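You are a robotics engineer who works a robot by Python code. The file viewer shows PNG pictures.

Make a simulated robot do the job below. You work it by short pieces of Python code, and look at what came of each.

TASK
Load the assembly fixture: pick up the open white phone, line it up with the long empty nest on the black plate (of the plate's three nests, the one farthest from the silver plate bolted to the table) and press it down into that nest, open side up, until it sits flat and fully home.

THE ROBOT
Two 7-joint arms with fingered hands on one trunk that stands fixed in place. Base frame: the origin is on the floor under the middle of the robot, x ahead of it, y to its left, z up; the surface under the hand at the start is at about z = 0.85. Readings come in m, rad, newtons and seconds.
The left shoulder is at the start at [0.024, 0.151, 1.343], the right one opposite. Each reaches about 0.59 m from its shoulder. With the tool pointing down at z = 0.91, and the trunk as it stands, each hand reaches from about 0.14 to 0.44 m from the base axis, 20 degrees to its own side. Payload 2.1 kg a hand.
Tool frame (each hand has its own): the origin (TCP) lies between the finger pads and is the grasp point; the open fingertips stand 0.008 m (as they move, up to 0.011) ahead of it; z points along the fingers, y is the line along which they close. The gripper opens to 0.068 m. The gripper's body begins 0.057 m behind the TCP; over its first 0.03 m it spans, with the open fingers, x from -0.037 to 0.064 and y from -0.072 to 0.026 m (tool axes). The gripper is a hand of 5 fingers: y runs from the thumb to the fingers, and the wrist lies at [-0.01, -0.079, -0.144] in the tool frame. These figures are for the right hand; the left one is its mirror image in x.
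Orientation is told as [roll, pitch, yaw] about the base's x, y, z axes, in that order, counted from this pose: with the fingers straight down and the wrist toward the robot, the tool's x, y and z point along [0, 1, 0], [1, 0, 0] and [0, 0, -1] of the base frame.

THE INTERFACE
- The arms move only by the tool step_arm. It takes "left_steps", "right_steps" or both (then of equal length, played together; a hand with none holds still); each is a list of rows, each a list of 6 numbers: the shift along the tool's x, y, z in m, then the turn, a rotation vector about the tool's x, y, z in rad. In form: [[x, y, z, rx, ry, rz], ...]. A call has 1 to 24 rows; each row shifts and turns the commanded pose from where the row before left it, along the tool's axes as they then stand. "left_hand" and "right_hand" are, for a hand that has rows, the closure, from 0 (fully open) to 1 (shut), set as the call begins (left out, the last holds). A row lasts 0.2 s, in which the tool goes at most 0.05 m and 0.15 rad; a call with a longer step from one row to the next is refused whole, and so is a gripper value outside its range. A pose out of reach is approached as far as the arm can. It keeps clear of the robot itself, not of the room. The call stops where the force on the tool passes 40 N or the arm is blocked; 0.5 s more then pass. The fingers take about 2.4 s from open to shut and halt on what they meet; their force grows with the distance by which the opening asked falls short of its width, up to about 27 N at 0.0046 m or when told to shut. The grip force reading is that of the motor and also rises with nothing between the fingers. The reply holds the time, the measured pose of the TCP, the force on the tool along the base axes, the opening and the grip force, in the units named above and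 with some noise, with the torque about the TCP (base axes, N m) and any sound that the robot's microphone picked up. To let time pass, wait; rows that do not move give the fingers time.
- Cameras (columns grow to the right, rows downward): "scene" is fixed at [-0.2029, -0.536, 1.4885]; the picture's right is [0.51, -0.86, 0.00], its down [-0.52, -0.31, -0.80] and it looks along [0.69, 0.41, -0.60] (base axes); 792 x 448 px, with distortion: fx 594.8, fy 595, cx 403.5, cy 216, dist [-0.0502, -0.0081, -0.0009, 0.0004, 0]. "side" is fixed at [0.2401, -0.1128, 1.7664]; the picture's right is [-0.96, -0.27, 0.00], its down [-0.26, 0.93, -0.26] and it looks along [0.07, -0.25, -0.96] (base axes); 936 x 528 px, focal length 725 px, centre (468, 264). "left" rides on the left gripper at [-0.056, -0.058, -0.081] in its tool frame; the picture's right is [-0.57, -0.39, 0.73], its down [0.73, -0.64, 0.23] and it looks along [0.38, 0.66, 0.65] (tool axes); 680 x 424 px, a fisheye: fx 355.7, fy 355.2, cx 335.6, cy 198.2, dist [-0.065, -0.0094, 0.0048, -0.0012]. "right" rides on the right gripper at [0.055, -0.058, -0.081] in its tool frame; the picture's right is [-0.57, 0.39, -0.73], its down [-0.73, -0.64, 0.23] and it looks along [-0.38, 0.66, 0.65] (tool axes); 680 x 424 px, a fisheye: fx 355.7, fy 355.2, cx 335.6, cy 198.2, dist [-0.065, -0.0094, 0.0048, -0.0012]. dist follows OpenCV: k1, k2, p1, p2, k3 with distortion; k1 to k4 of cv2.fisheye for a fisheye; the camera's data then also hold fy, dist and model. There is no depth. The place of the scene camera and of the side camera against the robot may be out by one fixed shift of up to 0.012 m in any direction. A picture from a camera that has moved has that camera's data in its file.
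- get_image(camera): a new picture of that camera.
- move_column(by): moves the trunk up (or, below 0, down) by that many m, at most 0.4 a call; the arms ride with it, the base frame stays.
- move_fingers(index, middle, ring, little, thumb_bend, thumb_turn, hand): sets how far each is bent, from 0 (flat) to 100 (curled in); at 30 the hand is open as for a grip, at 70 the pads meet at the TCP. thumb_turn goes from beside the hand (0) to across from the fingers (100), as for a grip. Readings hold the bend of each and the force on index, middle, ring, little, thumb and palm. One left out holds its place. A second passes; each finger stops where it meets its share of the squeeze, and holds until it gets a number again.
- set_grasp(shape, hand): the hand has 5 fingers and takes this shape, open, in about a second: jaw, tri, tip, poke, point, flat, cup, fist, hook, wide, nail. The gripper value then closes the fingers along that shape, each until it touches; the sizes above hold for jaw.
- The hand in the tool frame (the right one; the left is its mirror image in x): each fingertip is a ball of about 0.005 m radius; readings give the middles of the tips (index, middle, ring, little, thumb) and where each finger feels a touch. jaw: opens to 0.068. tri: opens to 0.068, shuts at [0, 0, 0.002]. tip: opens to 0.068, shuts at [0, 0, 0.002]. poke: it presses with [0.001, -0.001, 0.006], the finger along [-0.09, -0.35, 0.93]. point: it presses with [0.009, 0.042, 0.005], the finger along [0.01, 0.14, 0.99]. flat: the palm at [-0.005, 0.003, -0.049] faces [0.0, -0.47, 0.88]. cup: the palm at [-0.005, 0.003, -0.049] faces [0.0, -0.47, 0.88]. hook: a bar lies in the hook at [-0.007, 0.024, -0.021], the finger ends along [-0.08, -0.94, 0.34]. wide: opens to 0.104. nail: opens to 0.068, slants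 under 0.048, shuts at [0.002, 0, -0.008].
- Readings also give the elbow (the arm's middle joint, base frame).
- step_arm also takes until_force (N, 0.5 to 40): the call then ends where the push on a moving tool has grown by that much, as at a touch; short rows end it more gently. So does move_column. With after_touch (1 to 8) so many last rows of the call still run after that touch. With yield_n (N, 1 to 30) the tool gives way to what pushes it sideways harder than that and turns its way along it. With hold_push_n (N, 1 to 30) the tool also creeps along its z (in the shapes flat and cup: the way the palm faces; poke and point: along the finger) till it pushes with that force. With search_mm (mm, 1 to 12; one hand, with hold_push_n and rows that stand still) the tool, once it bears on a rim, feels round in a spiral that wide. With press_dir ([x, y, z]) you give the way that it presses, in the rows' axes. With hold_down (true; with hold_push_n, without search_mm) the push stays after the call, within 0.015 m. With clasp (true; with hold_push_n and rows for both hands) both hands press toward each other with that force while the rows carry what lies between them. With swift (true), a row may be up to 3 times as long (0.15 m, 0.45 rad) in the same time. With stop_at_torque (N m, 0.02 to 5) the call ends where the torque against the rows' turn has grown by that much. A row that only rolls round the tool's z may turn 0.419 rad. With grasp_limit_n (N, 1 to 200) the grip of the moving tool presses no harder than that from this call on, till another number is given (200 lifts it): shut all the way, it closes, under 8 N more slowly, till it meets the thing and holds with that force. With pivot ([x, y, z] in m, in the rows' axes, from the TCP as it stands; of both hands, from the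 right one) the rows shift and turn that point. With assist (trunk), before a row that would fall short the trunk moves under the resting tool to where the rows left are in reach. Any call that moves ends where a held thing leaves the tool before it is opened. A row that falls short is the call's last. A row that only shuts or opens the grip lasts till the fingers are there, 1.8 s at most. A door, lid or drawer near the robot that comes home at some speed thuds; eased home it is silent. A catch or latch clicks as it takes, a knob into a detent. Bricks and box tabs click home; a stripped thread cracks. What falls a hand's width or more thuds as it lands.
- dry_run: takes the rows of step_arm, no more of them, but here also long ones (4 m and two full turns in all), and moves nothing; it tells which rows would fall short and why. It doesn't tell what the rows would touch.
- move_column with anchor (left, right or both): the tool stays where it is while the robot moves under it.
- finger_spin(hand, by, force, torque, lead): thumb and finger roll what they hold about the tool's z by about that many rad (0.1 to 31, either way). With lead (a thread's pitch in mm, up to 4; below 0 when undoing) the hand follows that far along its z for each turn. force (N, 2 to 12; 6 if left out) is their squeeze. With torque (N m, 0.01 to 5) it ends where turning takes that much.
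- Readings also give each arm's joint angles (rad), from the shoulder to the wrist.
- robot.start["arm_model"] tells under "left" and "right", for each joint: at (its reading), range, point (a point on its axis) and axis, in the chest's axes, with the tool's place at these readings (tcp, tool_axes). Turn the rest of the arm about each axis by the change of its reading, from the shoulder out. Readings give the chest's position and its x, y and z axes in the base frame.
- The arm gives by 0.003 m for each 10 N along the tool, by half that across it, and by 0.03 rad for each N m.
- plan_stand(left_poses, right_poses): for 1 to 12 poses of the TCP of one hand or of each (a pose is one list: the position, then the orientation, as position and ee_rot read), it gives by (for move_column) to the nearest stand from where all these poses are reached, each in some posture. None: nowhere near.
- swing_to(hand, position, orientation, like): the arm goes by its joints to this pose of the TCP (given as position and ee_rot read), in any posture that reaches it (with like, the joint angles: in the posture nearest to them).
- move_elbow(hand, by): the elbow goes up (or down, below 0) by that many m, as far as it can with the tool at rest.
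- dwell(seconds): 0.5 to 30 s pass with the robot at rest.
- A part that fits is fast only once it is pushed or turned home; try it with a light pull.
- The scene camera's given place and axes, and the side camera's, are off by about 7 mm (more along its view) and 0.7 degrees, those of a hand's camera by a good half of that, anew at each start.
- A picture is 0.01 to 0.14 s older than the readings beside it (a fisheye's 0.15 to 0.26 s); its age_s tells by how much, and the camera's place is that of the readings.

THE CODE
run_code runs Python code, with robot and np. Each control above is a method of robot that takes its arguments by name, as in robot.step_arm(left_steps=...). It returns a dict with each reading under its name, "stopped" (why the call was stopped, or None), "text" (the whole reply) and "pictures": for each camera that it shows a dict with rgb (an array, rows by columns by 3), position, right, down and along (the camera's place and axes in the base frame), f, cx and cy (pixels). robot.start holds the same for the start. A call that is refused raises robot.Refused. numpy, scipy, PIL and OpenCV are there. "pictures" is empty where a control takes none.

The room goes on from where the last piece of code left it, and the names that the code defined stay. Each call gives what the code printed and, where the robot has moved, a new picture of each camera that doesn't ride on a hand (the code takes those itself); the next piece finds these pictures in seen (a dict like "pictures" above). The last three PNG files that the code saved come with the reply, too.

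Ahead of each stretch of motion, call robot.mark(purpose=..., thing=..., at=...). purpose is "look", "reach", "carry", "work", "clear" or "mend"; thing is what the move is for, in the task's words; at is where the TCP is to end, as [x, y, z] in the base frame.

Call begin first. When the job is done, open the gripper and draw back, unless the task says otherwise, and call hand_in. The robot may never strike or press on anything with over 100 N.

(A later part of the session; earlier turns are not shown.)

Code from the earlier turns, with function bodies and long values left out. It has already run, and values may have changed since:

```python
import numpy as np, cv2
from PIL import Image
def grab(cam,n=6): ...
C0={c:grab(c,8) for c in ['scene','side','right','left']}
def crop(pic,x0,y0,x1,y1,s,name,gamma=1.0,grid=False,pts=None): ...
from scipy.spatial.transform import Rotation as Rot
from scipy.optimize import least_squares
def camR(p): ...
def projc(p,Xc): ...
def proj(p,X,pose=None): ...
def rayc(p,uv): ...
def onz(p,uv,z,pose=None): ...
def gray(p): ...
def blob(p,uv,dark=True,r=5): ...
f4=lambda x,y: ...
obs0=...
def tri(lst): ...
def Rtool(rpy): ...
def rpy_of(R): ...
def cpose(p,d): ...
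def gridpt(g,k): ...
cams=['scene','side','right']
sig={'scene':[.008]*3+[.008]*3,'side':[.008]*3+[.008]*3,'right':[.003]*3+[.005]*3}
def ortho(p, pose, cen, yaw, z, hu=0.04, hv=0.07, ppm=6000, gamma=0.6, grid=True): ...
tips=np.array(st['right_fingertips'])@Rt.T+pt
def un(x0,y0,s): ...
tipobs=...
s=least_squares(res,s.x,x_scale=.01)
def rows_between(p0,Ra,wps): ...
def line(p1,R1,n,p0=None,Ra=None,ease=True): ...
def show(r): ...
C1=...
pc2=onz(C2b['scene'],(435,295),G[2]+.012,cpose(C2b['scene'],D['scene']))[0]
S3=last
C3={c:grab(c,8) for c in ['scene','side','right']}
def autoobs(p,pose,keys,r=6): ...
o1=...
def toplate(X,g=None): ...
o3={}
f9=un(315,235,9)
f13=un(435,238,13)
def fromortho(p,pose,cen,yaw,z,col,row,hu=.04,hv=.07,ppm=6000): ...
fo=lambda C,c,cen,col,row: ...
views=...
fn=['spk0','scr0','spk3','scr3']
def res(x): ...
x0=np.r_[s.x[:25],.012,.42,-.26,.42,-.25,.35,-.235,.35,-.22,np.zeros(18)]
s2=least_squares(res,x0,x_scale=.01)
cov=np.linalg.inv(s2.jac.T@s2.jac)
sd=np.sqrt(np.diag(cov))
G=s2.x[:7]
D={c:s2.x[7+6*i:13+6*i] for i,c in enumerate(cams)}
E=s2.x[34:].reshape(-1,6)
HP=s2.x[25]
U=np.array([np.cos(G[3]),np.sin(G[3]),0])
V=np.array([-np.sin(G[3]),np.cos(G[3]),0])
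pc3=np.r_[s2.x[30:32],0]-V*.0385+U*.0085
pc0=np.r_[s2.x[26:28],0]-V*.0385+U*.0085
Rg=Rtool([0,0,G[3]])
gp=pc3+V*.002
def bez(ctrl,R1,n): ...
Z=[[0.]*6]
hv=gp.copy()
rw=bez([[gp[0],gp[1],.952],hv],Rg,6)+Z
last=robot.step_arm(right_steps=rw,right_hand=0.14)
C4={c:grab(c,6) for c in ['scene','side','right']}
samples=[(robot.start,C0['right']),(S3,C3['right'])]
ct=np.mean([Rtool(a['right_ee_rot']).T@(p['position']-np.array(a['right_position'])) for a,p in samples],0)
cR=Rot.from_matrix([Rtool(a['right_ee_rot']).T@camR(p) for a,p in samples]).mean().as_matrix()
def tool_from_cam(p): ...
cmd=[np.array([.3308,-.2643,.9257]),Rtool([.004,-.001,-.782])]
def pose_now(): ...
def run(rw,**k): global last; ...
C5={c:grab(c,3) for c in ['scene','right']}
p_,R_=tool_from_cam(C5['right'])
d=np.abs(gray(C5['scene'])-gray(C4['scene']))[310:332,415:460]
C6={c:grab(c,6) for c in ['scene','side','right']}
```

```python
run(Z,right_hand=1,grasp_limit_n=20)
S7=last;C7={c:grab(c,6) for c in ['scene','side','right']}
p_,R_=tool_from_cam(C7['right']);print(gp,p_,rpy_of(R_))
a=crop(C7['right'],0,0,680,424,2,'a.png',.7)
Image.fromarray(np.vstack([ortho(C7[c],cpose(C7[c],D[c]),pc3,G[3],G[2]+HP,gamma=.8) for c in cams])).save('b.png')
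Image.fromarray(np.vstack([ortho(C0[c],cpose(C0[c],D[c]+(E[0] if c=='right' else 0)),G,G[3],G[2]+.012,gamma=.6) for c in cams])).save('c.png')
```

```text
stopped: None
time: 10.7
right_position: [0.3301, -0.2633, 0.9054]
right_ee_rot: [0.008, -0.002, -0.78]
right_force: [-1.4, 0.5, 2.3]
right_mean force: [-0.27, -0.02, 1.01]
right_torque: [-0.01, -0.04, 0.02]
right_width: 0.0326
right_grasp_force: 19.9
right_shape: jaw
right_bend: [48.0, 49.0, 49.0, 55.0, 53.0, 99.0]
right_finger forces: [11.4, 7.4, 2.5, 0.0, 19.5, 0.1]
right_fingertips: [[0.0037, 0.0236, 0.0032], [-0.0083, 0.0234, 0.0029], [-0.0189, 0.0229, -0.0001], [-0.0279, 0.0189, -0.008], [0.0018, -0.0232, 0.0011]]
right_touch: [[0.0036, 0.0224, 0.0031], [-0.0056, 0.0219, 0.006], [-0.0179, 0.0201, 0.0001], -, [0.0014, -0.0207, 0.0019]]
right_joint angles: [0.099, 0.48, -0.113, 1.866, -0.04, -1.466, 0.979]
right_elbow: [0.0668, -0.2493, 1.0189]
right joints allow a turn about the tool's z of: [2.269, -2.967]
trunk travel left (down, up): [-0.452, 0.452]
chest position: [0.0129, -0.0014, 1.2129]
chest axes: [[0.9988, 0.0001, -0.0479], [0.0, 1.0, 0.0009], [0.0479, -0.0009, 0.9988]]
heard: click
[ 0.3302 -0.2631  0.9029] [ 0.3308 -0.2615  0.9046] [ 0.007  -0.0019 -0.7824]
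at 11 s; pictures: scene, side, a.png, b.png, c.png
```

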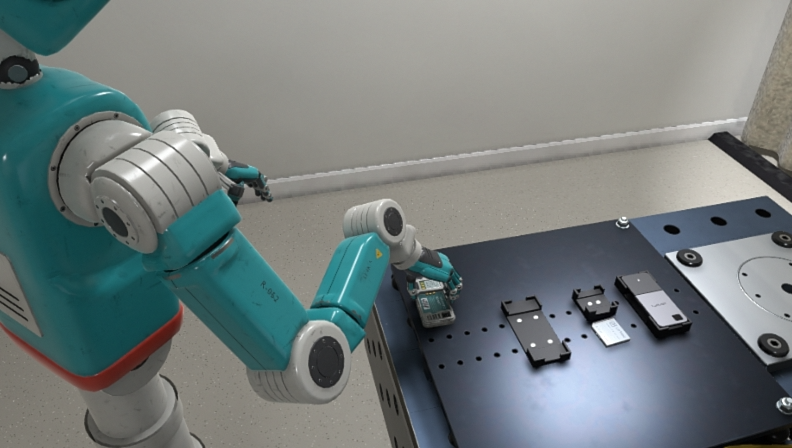

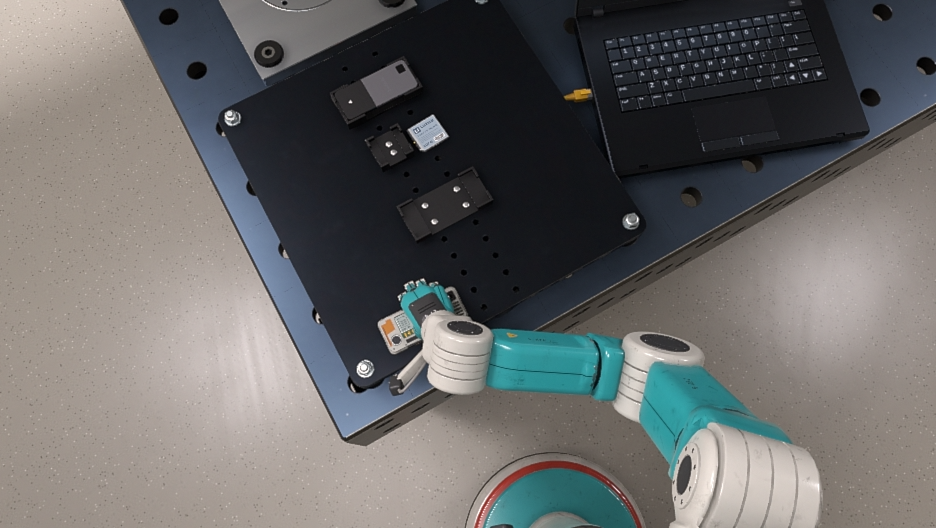

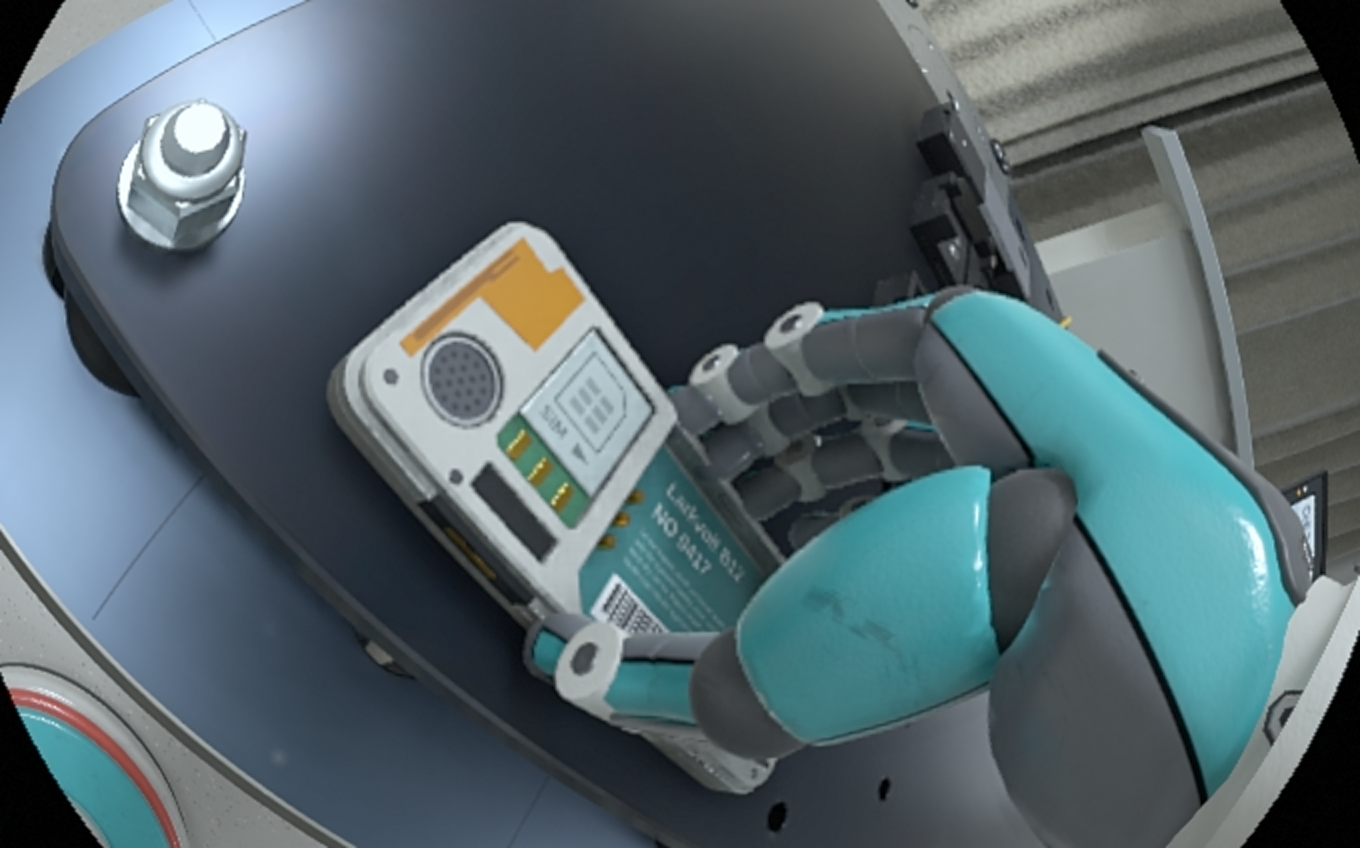

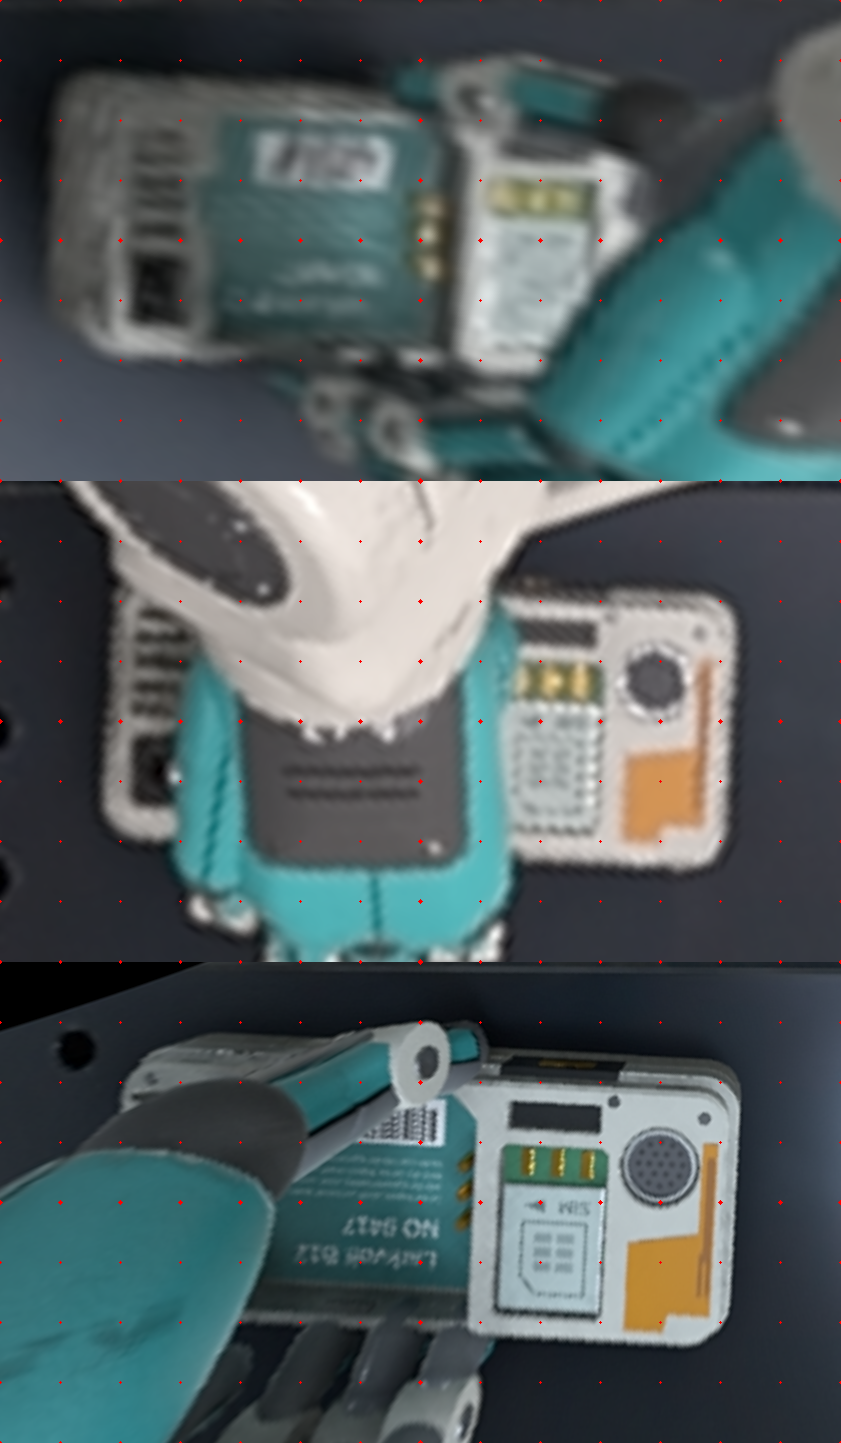

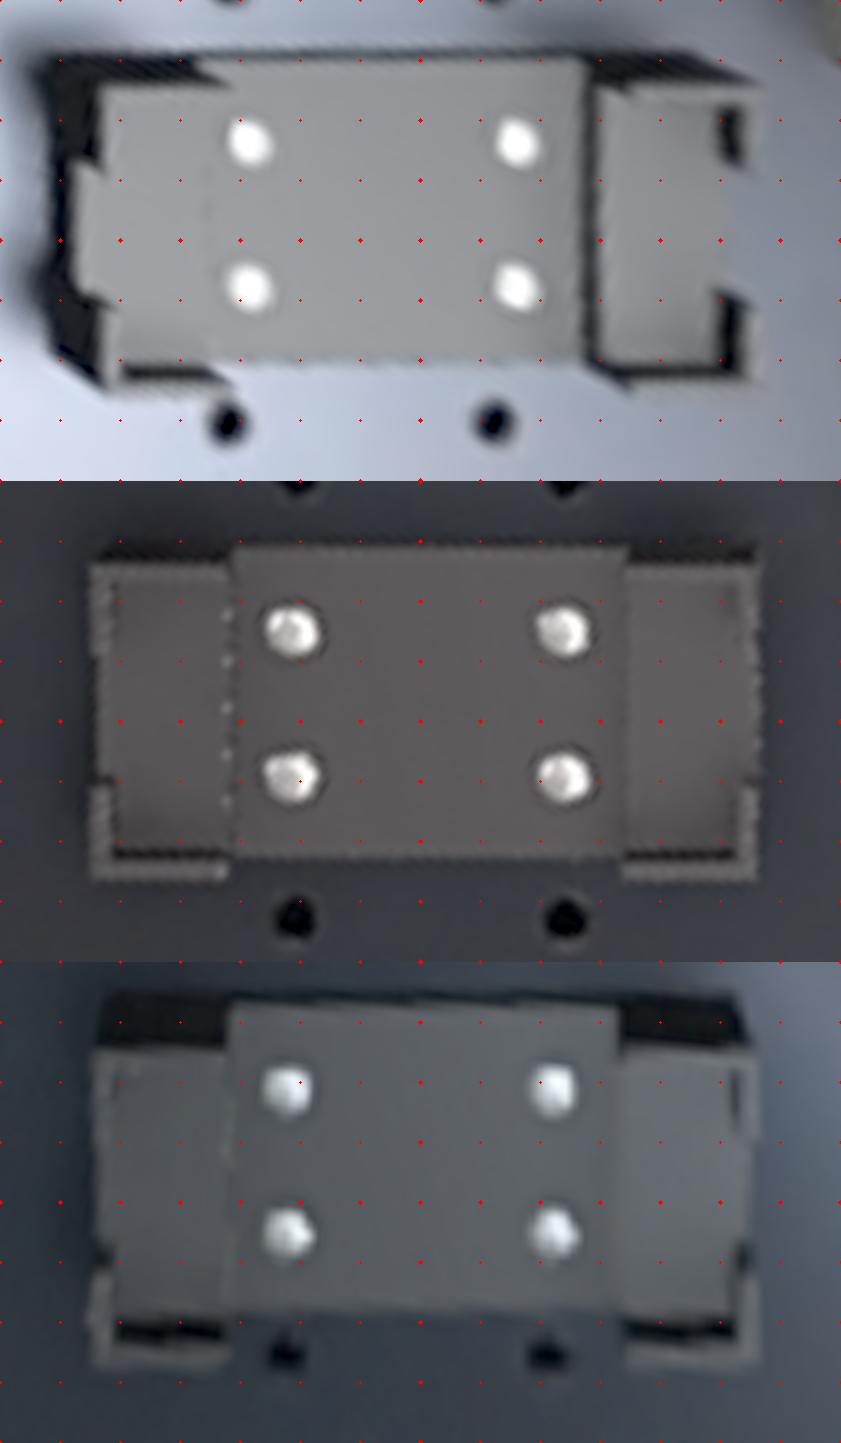

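```python
Rp=np.c_[U,V,[0,0,1]]   # plate axes (u,v,z)
def patch(p,pose,Rph,tph,cu,cv_,hu,hv,ppm):
    a=np.arange(-int(hu*ppm),int(hu*ppm)+1)/ppm;b=np.arange(-int(hv*ppm),int(hv*ppm)+1)/ppm
    A,B=np.meshgrid(a,b,indexing='ij')
    X=np.c_[A.ravel()+cu,B.ravel()+cv_,0*A.ravel()]@Rph.T+tph
    q=proj(p,X,pose).astype(np.float32).reshape(*A.shape,2)
    return np.sqrt(np.clip(cv2.remap(p.get('rgbf',p['rgb']).astype(np.float32),q[...,0],q[...,1],cv2.INTER_CUBIC),0,None))
def match(T,I):
    r=cv2.matchTemplate(I,T,cv2.TM_CCOEFF_NORMED);i,j=np.unravel_index(r.argmax(),r.shape)
    di=dj=0
    if 0<i<r.shape[0]-1: di=.5*(r[i-1,j]-r[i+1,j])/(r[i-1,j]-2*r[i,j]+r[i+1,j])
    if 0<j<r.shape[1]-1: dj=.5*(r[i,j-1]-r[i,j+1])/(r[i,j-1]-2*r[i,j]+r[i,j+1])
    return i+di-(r.shape[0]-1)/2,j+dj-(r.shape[1]-1)/2,r[i,j]
def corr(ref,cur,pats,ppm,srch=.003,thr=.75,verb=False):
    out=[]
    for (cu,cv_,hu,hv) in np.array(pats)*1e-3:
        T=patch(*ref,cu,cv_,hu,hv,ppm);I=patch(*cur,cu,cv_,hu+srch,hv+srch,ppm)
        a,b,sc=match(T,I)
        if verb: print('  patch',cu,cv_,round(a/ppm*1e3,2),round(b/ppm*1e3,2),round(float(sc),2))
        if sc>thr: out.append((np.array([cu,cv_,0]),proj(cur[0],np.array([cu+a/ppm,cv_+b/ppm,0])@cur[2].T+cur[3],cur[1])[0]))
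    return out
PR=[(-8.5,38.7,7,7),(-16.6,45.6,2.2,2.2),(-18.8,30.8,1.8,2),(-16,14.5,3.5,3),(-16,28,3.5,3),(4,35,3,3),(17.5,35,2.5,3),(16,44,3,4.5),(15.5,14,3,3),(15.5,29,3,3),(7,22,7,7),(-7,22,5,9),(17,9,2.5,2.5)]
t3=np.r_[pc3[:2],G[2]+HP];t0=np.r_[pc0[:2],G[2]+HP]
refR=(C4['right'],cpose(C4['right'],D['right']),Rp,t3)
def fit_phone(p,pose,Rph,tph,ref,pats=PR,ppm=8000,verb=False):
    for it in range(4):
        cs=corr(ref,(p,pose,Rph,tph),pats,ppm,srch=.004 if it==0 else .0015,verb=verb and it==3)
        Xs=np.array([c[0] for c in cs]);uv=np.array([c[1] for c in cs])
        f=lambda x:(proj(p,Xs@(Rph@Rot.from_rotvec(x[3:]).as_matrix()).T+tph+x[:3],pose)-uv).ravel()
        q=least_squares(f,np.zeros(6),x_scale=.01,loss='soft_l1',f_scale=.4)
        Rph=Rph@Rot.from_rotvec(q.x[3:]).as_matrix();tph=tph+q.x[:3]
    return Rph,tph,len(cs),np.sqrt(np.mean(q.fun**2))
def rel(Rph,tph): return (Rp.T@(tph-G[:3])*1e3).round(2),np.degrees(Rot.from_matrix(Rp.T@Rph).as_rotvec()).round(2)
print('nominal',rel(Rp,t3))
for nm,C in [('3',C3),('6',C6),('7',C7)]:
    a=fit_phone(C['right'],cpose(C['right'],D['right']),Rp,t3,refR,verb=nm=='7');print(nm,rel(*a[:2]),a[2:],'tool',tool_from_cam(C['right'])[0])
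    if nm=='6': F6=a
F7=a
PS=[(-8.5,38.7,8,8),(11,41,9,8),(-12,24,8,6),(8,24,10,6),(-12,46,13,9),(12,46,13,9),(14,-48,11,6),(-3,-48,9,6)]
refS=(C6['side'],cpose(C6['side'],D['side']),Rp,t3)
cs=corr(refS,(C7['side'],refS[1],Rp,t3),PS,4000,.004,verb=True)
```

```text
nominal (array([-116.28,   96.04,   10.78]), array([0., 0., 0.]))
3 (array([-114.97,   96.  ,   12.07]), array([ 0.04, -2.55,  0.8 ])) (9, np.float64(0.272999978925234)) tool [ 0.3982 -0.2894  0.9559]
6 (array([-115.89,   96.12,    9.47]), array([ 0.23, -0.08,  0.08])) (13, np.float64(0.10229950645979681)) tool [ 0.3311 -0.2623  0.9022]
  patch -0.0085 0.038700000000000005 -0.06 0.01 0.98
  patch -0.0166 0.0456 -0.04 0.03 0.99
  patch -0.0188 0.0308 0.05 -0.04 0.98
  patch -0.016 0.0145 0.06 0.02 0.99
  patch -0.016 0.028 0.02 -0.03 0.99
  patch 0.004 0.035 0.02 -0.01 1.0
  patch 0.0175 0.035 0.13 0.03 1.0
  patch 0.016 0.044 -0.04 -0.01 0.98
  patch 0.0155 0.014 0.07 -0.06 0.96
  patch 0.0155 0.029 0.01 0.0 0.98
  patch 0.007 0.022 0.01 0.01 0.91
  patch -0.007 0.022 -0.05 0.05 0.97
  patch 0.017 0.009000000000000001 -0.2 -0.0 0.96
7 (array([-116.57,   97.15,   11.97]), array([ 0.22,  0.55, -2.82])) (13, np.float64(0.15359027408988074)) tool [ 0.3308 -0.2615  0.9046]
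  patch -0.0085 0.038700000000000005 1.72 0.49 0.97
  patch 0.011 0.041 1.82 -0.24 0.98
  patch -0.012 0.024 1.07 0.65 0.95
  patch 0.008 0.024 0.81 -0.22 0.74
  patch -0.012 0.046 1.81 0.63 0.98
  patch 0.012 0.046 1.7 -0.22 0.98
  patch 0.014 -0.048 -2.31 -0.35 0.97
  patch -0.003 -0.048 -2.31 0.57 0.9
at 11 s; pictures: none, as the robot has not moved
```

```python
p_,R_=tool_from_cam(C7['right'])
Rin=R_.T@F7[0];tin=R_.T@(F7[1]-p_);print('phone top centre in tool',tin)
def tool_for(Rph,tph):
    R=Rph@Rin.T;return tph-R@tin,R
tgt=G[:3]+V*.0004+np.array([0,0,.023+HP])
ph,Rh=tool_for(Rp,tgt);print(ph,rpy_of(Rh))
Rh=Rtool([0,0,rpy_of(Rh)[2]-.004])
robot.mark(purpose='carry',thing='open white phone',at=[float(ph[0]),float(ph[1]),float(ph[2]-.016)])
p0=cmd[0]
rw=bez([p0+[0,0,.05],(p0+ph)/2+[0,0,.045],ph+[0,0,.03],ph],Rh,12)+Z
print(robot.dry_run(right_steps=rw)['text'])
run(rw)
S8=last;C8={c:grab(c,8) for c in ['scene','side','right']}
p_,R_=tool_from_cam(C8['right']);print(ph,p_,rpy_of(R_))
a=crop(C8['right'],0,0,680,424,2,'a.png',.6)
Image.fromarray(np.vstack([ortho(C8[c],cpose(C8[c],D[c]),G,G[3],tgt[2],gamma=.7) for c in cams])).save('b.png')
```

```text
phone top centre in tool [-0.0024  0.0004 -0.0006]
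[ 0.345  -0.4123  0.9264] [ 0.003  -0.0115 -0.7332]
every row is in reach
right fingertips at the last pose, as now bent (base frame): [[0.364, -0.423, 0.925], [0.356, -0.432, 0.926], [0.349, -0.44, 0.928], [0.339, -0.444, 0.936], [0.328, -0.395, 0.925]]
stopped: None
time: 13.4
right_position: [0.3438, -0.412, 0.9274]
right_ee_rot: [-0.003, 0.0, -0.738]
right_force: [-0.4, -0.5, -0.9]
right_torque: [0.0, 0.01, 0.04]
right_width: 0.03
right_grasp_force: 20.3
right_shape: jaw
right_bend: [48.0, 49.0, 48.0, 56.0, 53.0, 100.0]
right_finger forces: [11.6, 7.3, 3.3, 0.0, 20.2, 0.1]
right_fingertips: [[0.0025, 0.0224, 0.0035], [-0.0083, 0.0234, 0.0029], [-0.0179, 0.0231, -0.0001], [-0.0274, 0.0184, -0.0088], [-0.0003, -0.0235, 0.0021]]
right_touch: [[0.0035, 0.0221, 0.0026], [-0.0075, 0.0219, 0.0055], [-0.0178, 0.0206, -0.0001], -, [-0.0003, -0.0208, 0.0029]]
right_joint angles: [0.216, 0.742, 0.164, 1.415, 0.363, -1.168, 0.552]
right_elbow: [0.0828, -0.3001, 1.0602]
right joints allow a turn about the tool's z of: [1.396, -1.222]
trunk travel left (down, up): [-0.452, 0.452]
chest position: [0.0142, -0.0024, 1.2126]
chest axes: [[0.9988, 0.0001, -0.0487], [0.0, 1.0, 0.0021], [0.0487, -0.0021, 0.9988]]
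[ 0.345  -0.4123  0.9264] [ 0.3441 -0.4101  0.9277] [-0.0035 -0.0013 -0.7382]
at 13 s; pictures: scene, side, a.png, b.png
```

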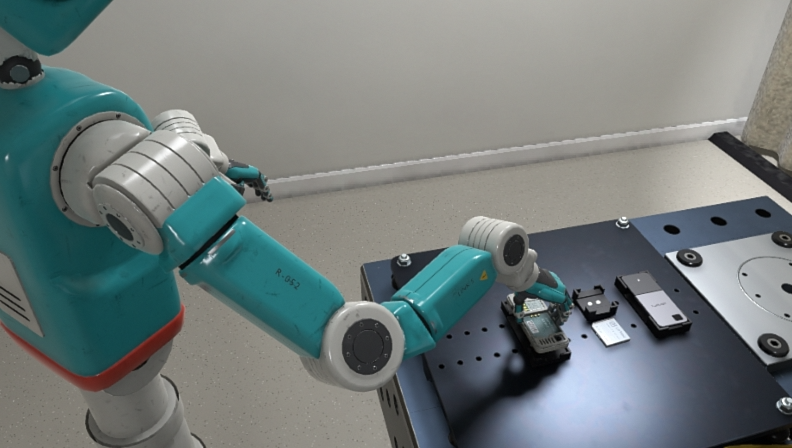

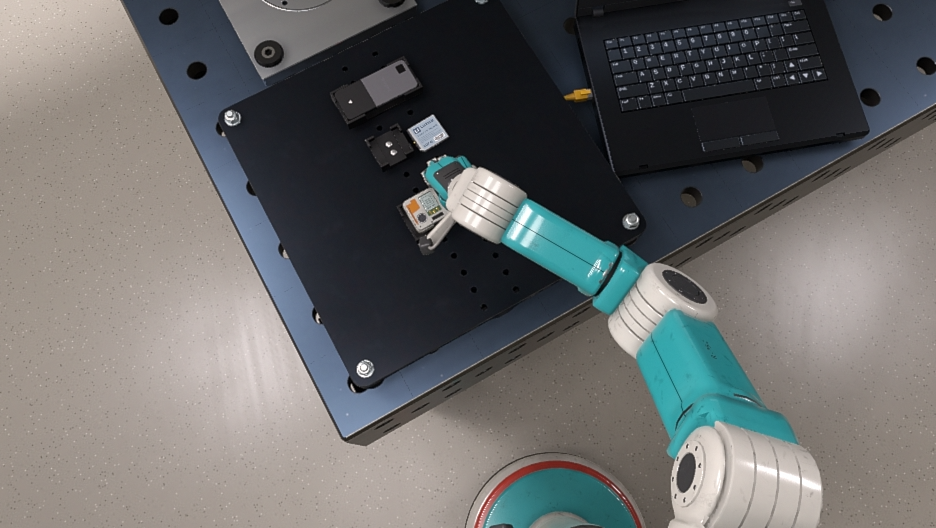

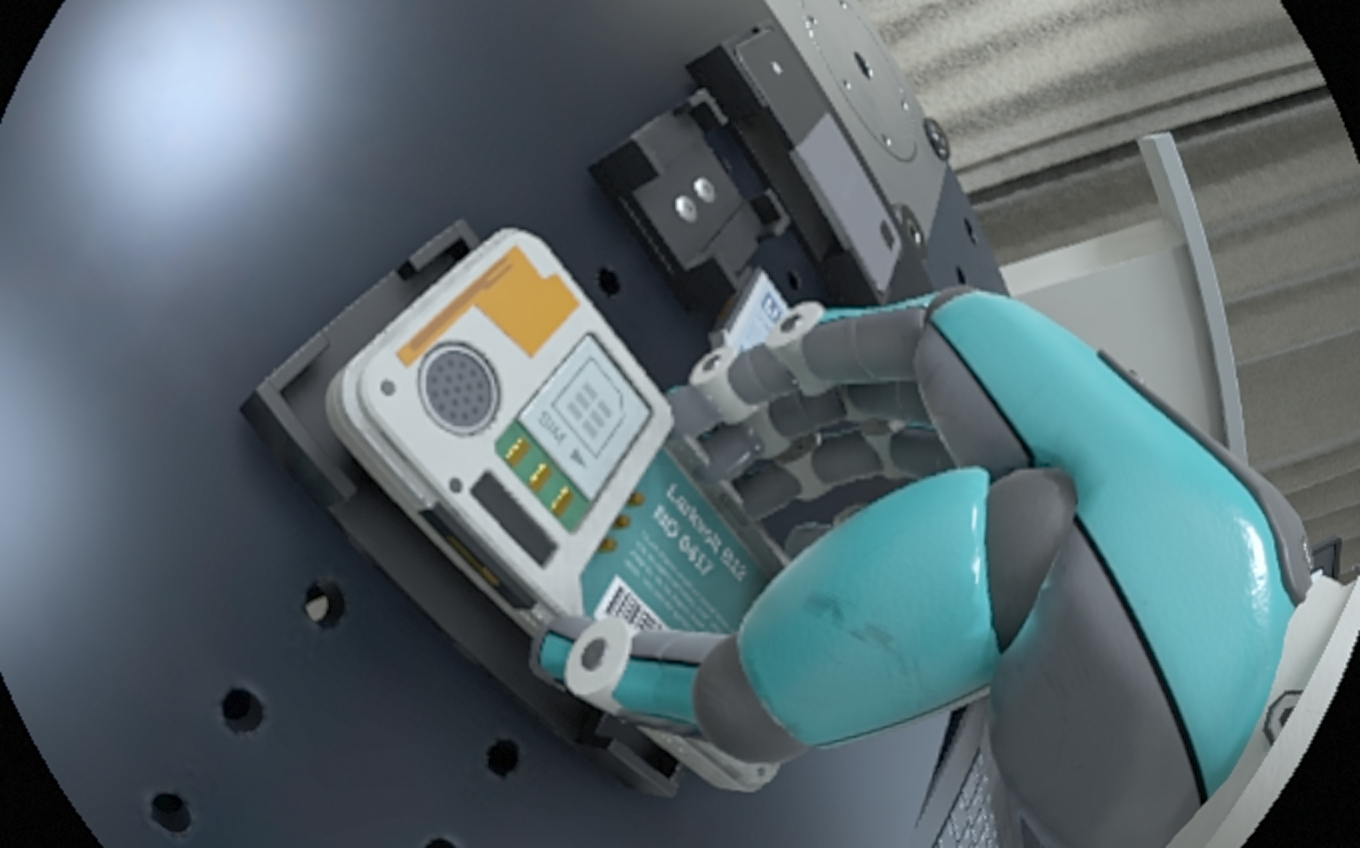

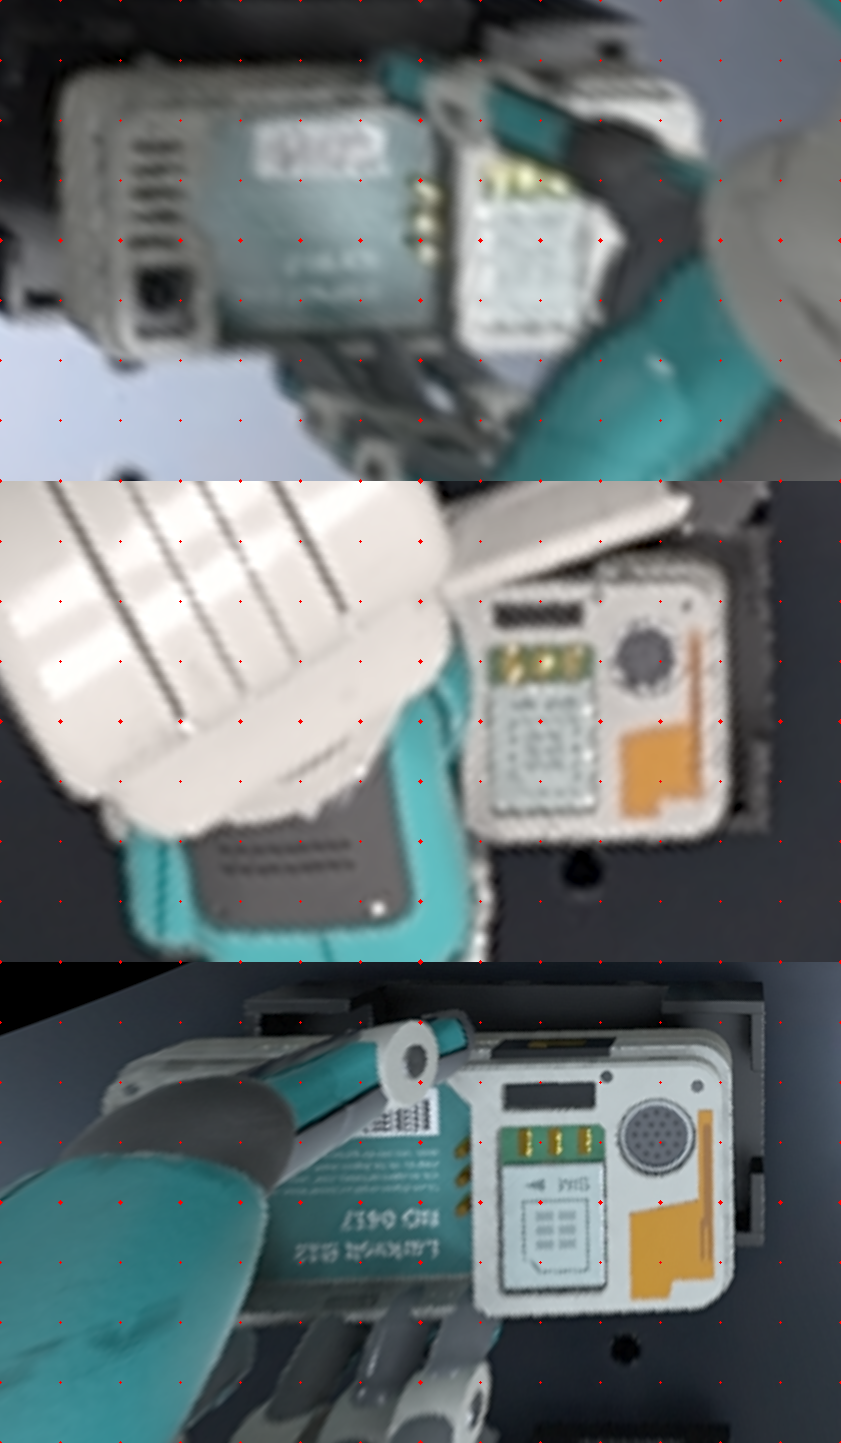

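```python
def hole_ortho(p,pose,k,ppm=10000):
    # circle fit on the hole's rim in the plate plane
    c=gridpt(G,k)
    im=patch(p,pose,Rp,c,0,0,.007,.007,ppm).mean(2);im=cv2.GaussianBlur(im,(0,0),1.5)
    n=im.shape[0]//2;best=None;ang=np.linspace(0,2*np.pi,72,endpoint=False)
    from scipy.ndimage import map_coordinates
    from scipy.optimize import minimize
    def sc(x):
        o=map_coordinates(im,[n+x[0]+(x[2]+2)*np.sin(ang),n+x[1]+(x[2]+2)*np.cos(ang)],order=1,mode='nearest')
        i=map_coordinates(im,[n+x[0]+(x[2]-2)*np.sin(ang),n+x[1]+(x[2]-2)*np.cos(ang)],order=1,mode='nearest')
        d=o-i;return -np.mean(np.sign(d)*np.sqrt(np.abs(d)))
    g=[(sc([a,b,r]),a,b,r) for a in range(-24,25,3) for b in range(-24,25,3) for r in (30,33,36)]
    q=minimize(sc,np.array(min(g)[1:])+.1,method='Nelder-Mead',options=dict(initial_simplex=np.array(min(g)[1:])+np.vstack([np.zeros(3),np.eye(3)*1.5])))
    X=c+U*q.x[0]/ppm+V*q.x[1]/ppm
    return proj(p,X,pose)[0],q.x/ppm*1e3,q.fun
def cam_from_holes(p,keys,verb=True):
    e=np.zeros(6)
    for it in range(2):
        pose=cpose(p,D['right']+e);o={}
        for k in keys:
            uv,x,f=hole_ortho(p,pose,k);o[k]=uv
            if verb and it: print(k,x.round(2),round(f,2))
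        X=np.array([gridpt(G,k) for k in keys]);uv=np.array([o[k] for k in keys])
        q=least_squares(lambda e:np.r_[(proj(p,X,cpose(p,D['right']+e))-uv).ravel()/.2,e/np.array([.0012]*3+[.003]*3)],e,x_scale=.01);e=q.x
    if verb: print('e',e,q.fun.round(1))
    return cpose(p,D['right']+e)
ps8=cam_from_holes(C8['right'],[('A',2),('A',3),('A',4),('B',4),('A',8)])
F8=fit_phone(C8['right'],ps8,Rp,tgt-U*.002,refR);print(rel(*F8[:2]),F8[2:])
Image.fromarray(ortho(C8['right'],ps8,G,G[3],G[2]+.0125,gamma=.5,ppm=11000)).save('a.png')
a=crop(C8['right'],105,95,265,275,6,'b.png',.5)
a=crop(C8['right'],250,300,410,424,7,'c.png',.45)
```

```text
('A', 2) [ 0.07 -0.03  3.59] -1.26
('A', 3) [ 0.06 -0.01  3.67] -1.19
('A', 4) [-0.2   0.14  4.  ] -0.77
('B', 4) [ 0.1  -0.05  3.61] -1.04
('A', 8) [ 0.06 -0.08  3.23] -0.97
e [ 0.0029  0.001  -0.0002 -0.0003 -0.0045 -0.0019] [-0.7  0.4 -0.6  0.6  3.1 -0.7 -1.3  0.4 -1.  -0.5  2.4  0.9 -0.2 -0.1 -1.5 -0.6]
(array([-1.94, -1.28, 36.58]), array([-1.41,  1.13,  0.84])) (13, np.float64(0.1703667234728299))
at 13 s; pictures: a.png, b.png, c.png
```

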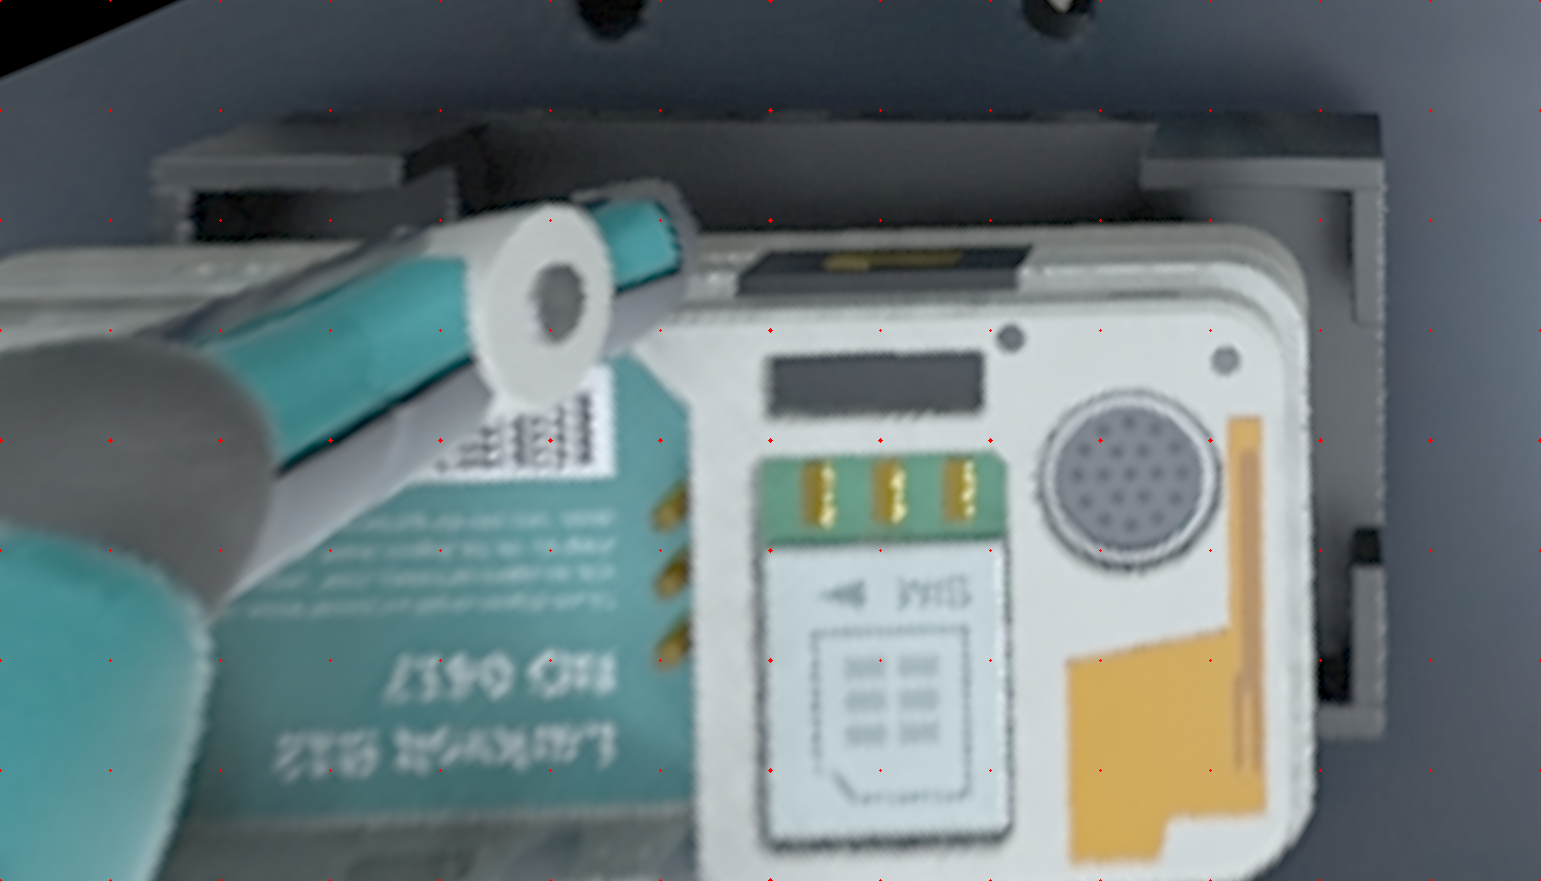

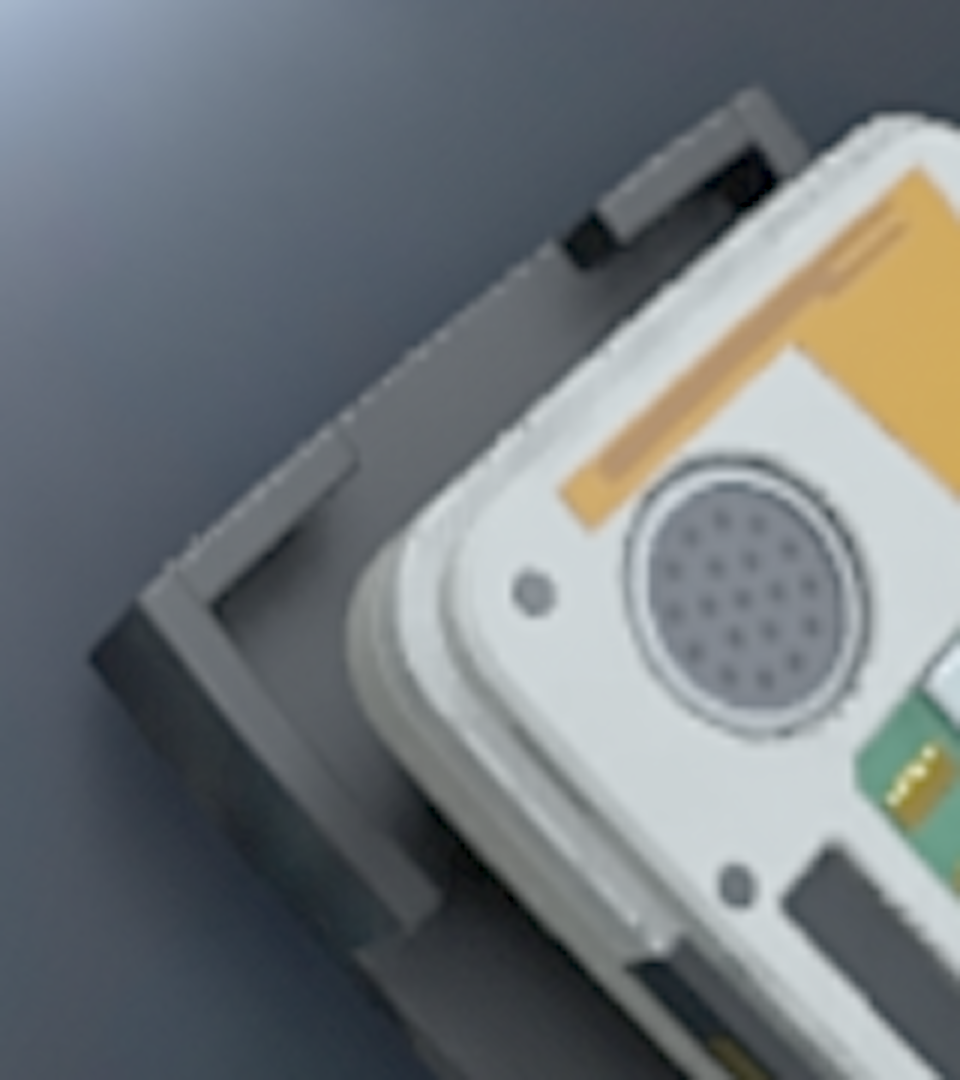

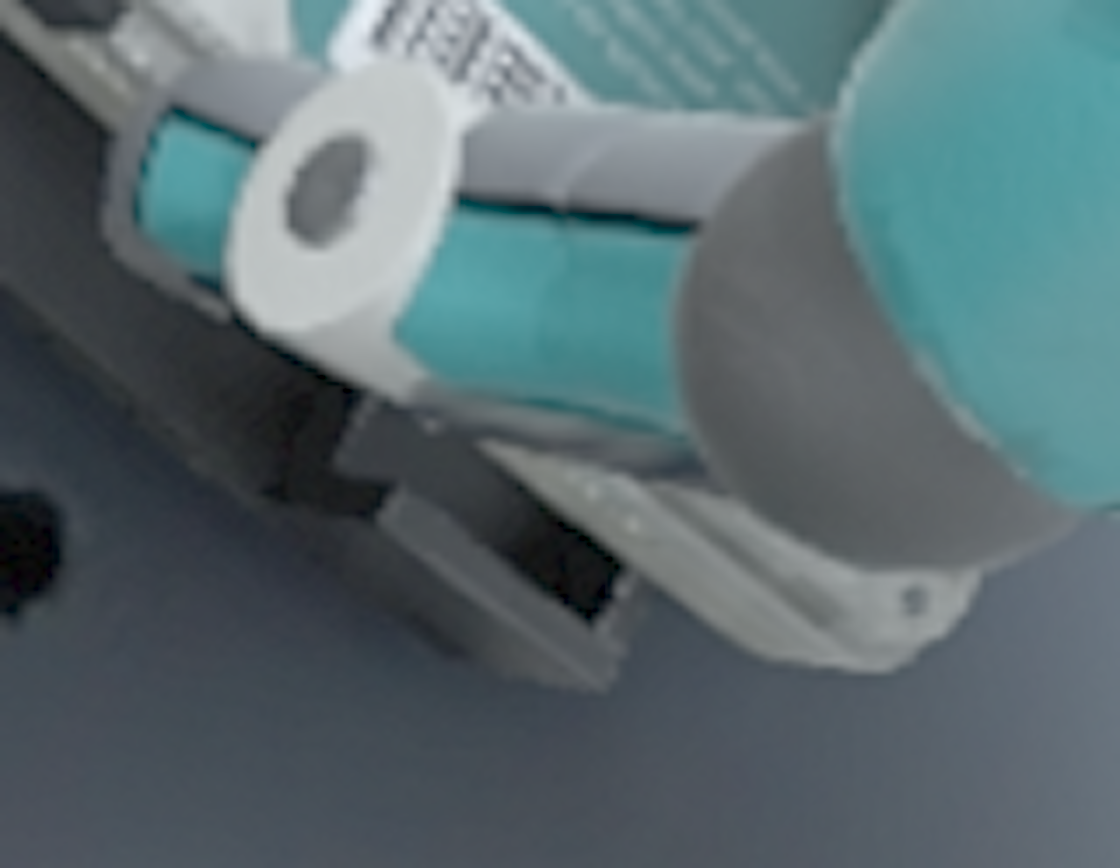

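```python
fo8=lambda c,r:fromortho(C8['right'],ps8,G,G[3],G[2]+.0125,c,r,ppm=11000)
nobs={(-1,1,1,1):fo8(1383,158),(-1,1,0,1):fo8(1353,189),(1,1,1,1):fo8(1385,736),(1,1,0,1):fo8(1351,705),(-1,-1,1,1):fo8(155,160),(-1,-1,0,1):fo8(191,191),(-1,1,1,0):fo8(1380,115)}
def nestpt(n,k): return G[:3]+U*k[0]*(n[0]+k[2]*n[2])+V*k[1]*(n[1]+k[2]*n[2])+np.array([0,0,n[3]*k[3]])
refS=(C0['side'],cpose(C0['side'],D['side']),Rp,t0)
refC=(C3['scene'],cpose(C3['scene'],D['scene']),Rp,t3)
PS=[(-8.5,38.7,8,8),(11,41,9,8),(-11,23,8,9),(8,23,10,10)]
PC=[(10,-42,8,7),(-7,-43,10,6),(10,10,9,6),(0,10,8,6)]
def joint(C,pose,F,hk,nobs,extra=[],verb=True,n0=None):
    p=C['right']
    ho={k:hole_ortho(p,pose,k)[0] for k in hk}
    cR_=corr(refR,(p,pose,F[0],F[1]),PR,8000,.0015)
    cS=corr(refS,(C['side'],refS[1],F[0],F[1]),PS,4000,.003,verb=verb)
    cC=corr(refC,(C['scene'],refC[1],F[0],F[1]),PC,4000,.004,verb=verb,thr=.7)
    def f(x):
        ps=cpose(p,D['right']+x[:6]);Rph=F[0]@Rot.from_rotvec(x[9:12]).as_matrix();tph=F[1]+x[6:9];n=x[12:16]
        r=[x[:6]/np.array([.0015]*3+[.004]*3)]
        if n0 is not None: r.append((n-n0)/.00005)
        for k in hk: r.append((proj(p,gridpt(G,k),ps)[0]-ho[k])/.4)
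        for k in nobs: r.append((proj(p,nestpt(n,k),ps)[0]-nobs[k])/.4)
        for cs,pp,po,w in [(cR_,p,ps,.3),(extra,p,ps,.5),(cS,C['side'],refS[1],.2),(cC,C['scene'],refC[1],.25)]:
            for X,uv in cs: r.append((proj(pp,Rph@X+tph,po)[0]-uv)/w)
        return np.concatenate(r)
    q=least_squares(f,np.r_[np.zeros(12),.0233,.0525,.0028,.013],x_scale=.01,loss='soft_l1',f_scale=1.5)
    x=q.x;sd=np.sqrt(np.diag(np.linalg.inv(q.jac.T@q.jac)))
    Rph=F[0]@Rot.from_rotvec(x[9:12]).as_matrix();tph=F[1]+x[6:9]
    print('phone',rel(Rph,tph),'sd',(sd[6:9]*1e3).round(2),np.degrees(sd[9:12]).round(2));print('nest',x[12:]*1e3,'e',x[:6],'cost',q.cost,len(q.fun))
    if verb: print(q.fun.round(1))
    return cpose(p,D['right']+x[:6]),(Rph,tph),x[12:]
farscrew=np.array([-.0189,-.0456,0])
ps8j,F8j,NEST=joint(C8,ps8,F8,[('A',2),('A',3),('B',4),('A',8)],nobs,extra=[(farscrew,un(250,300,7)(914,601))])
im=np.vstack([ (255*(patch(C8[c],po,F8j[0],F8j[1],0,0,.035,.06,7000)**2/255).clip(0,1)**.7).astype(np.uint8) for c,po in [('scene',refC[1]),('right',ps8j)]])
Image.fromarray(im).save('a.png')
```

```text
patch -0.0085 0.038700000000000005 -0.25 0.48 0.92
  patch 0.011 0.041 -0.57 0.38 0.99
  patch -0.011 0.023 -0.56 0.85 0.94
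  patch 0.008 0.023 -0.62 0.57 0.75
  patch 0.01 -0.042 -1.51 -1.09 0.81
  patch -0.007 -0.043000000000000003 -1.14 -2.3 0.73
  patch 0.01 0.01 -1.72 -2.27 0.97
  patch 0.0 0.01 -1.22 -2.21 0.98
phone (array([-2.17, -1.56, 35.52]), array([-1.44,  0.76,  0.83])) sd [0.14 0.13 0.23] [0.22 0.26 0.11]
nest [23.2704 52.5715  2.8682 12.3204] e [ 0.0016  0.0017  0.0001  0.0004  0.0018 -0.0016] cost 34.328659315521314 70
[ 1.1  1.1  0.1  0.1  0.4 -0.4 -0.3  1.6  0.4 -0.1  1.9 -0.6  0.6 -3.5 -0.1 -0.1  1.1  0.5  0.4  0.6 -0.6 -0.3 -0.8  0.6  0.6  1.3  0.2 -0.8  0.8 -0.2  1.1
 -0.2 -0.7  0.  -0.5  0.1 -0.2  0.3 -0.3  0.3 -0.4  1.   0.4  0.2 -1.5 -0.3 -0.3 -0.6 -0.3 -0.   0.2  0.   0.5 -1.6 -1.1  0.9  2.9 -0.   2.  -1.   3.5 -1.7
  1.9 -0.5 -0.8 -2.8  1.  -2.7 -0.2 -2.2]
at 13 s; pictures: a.png
```

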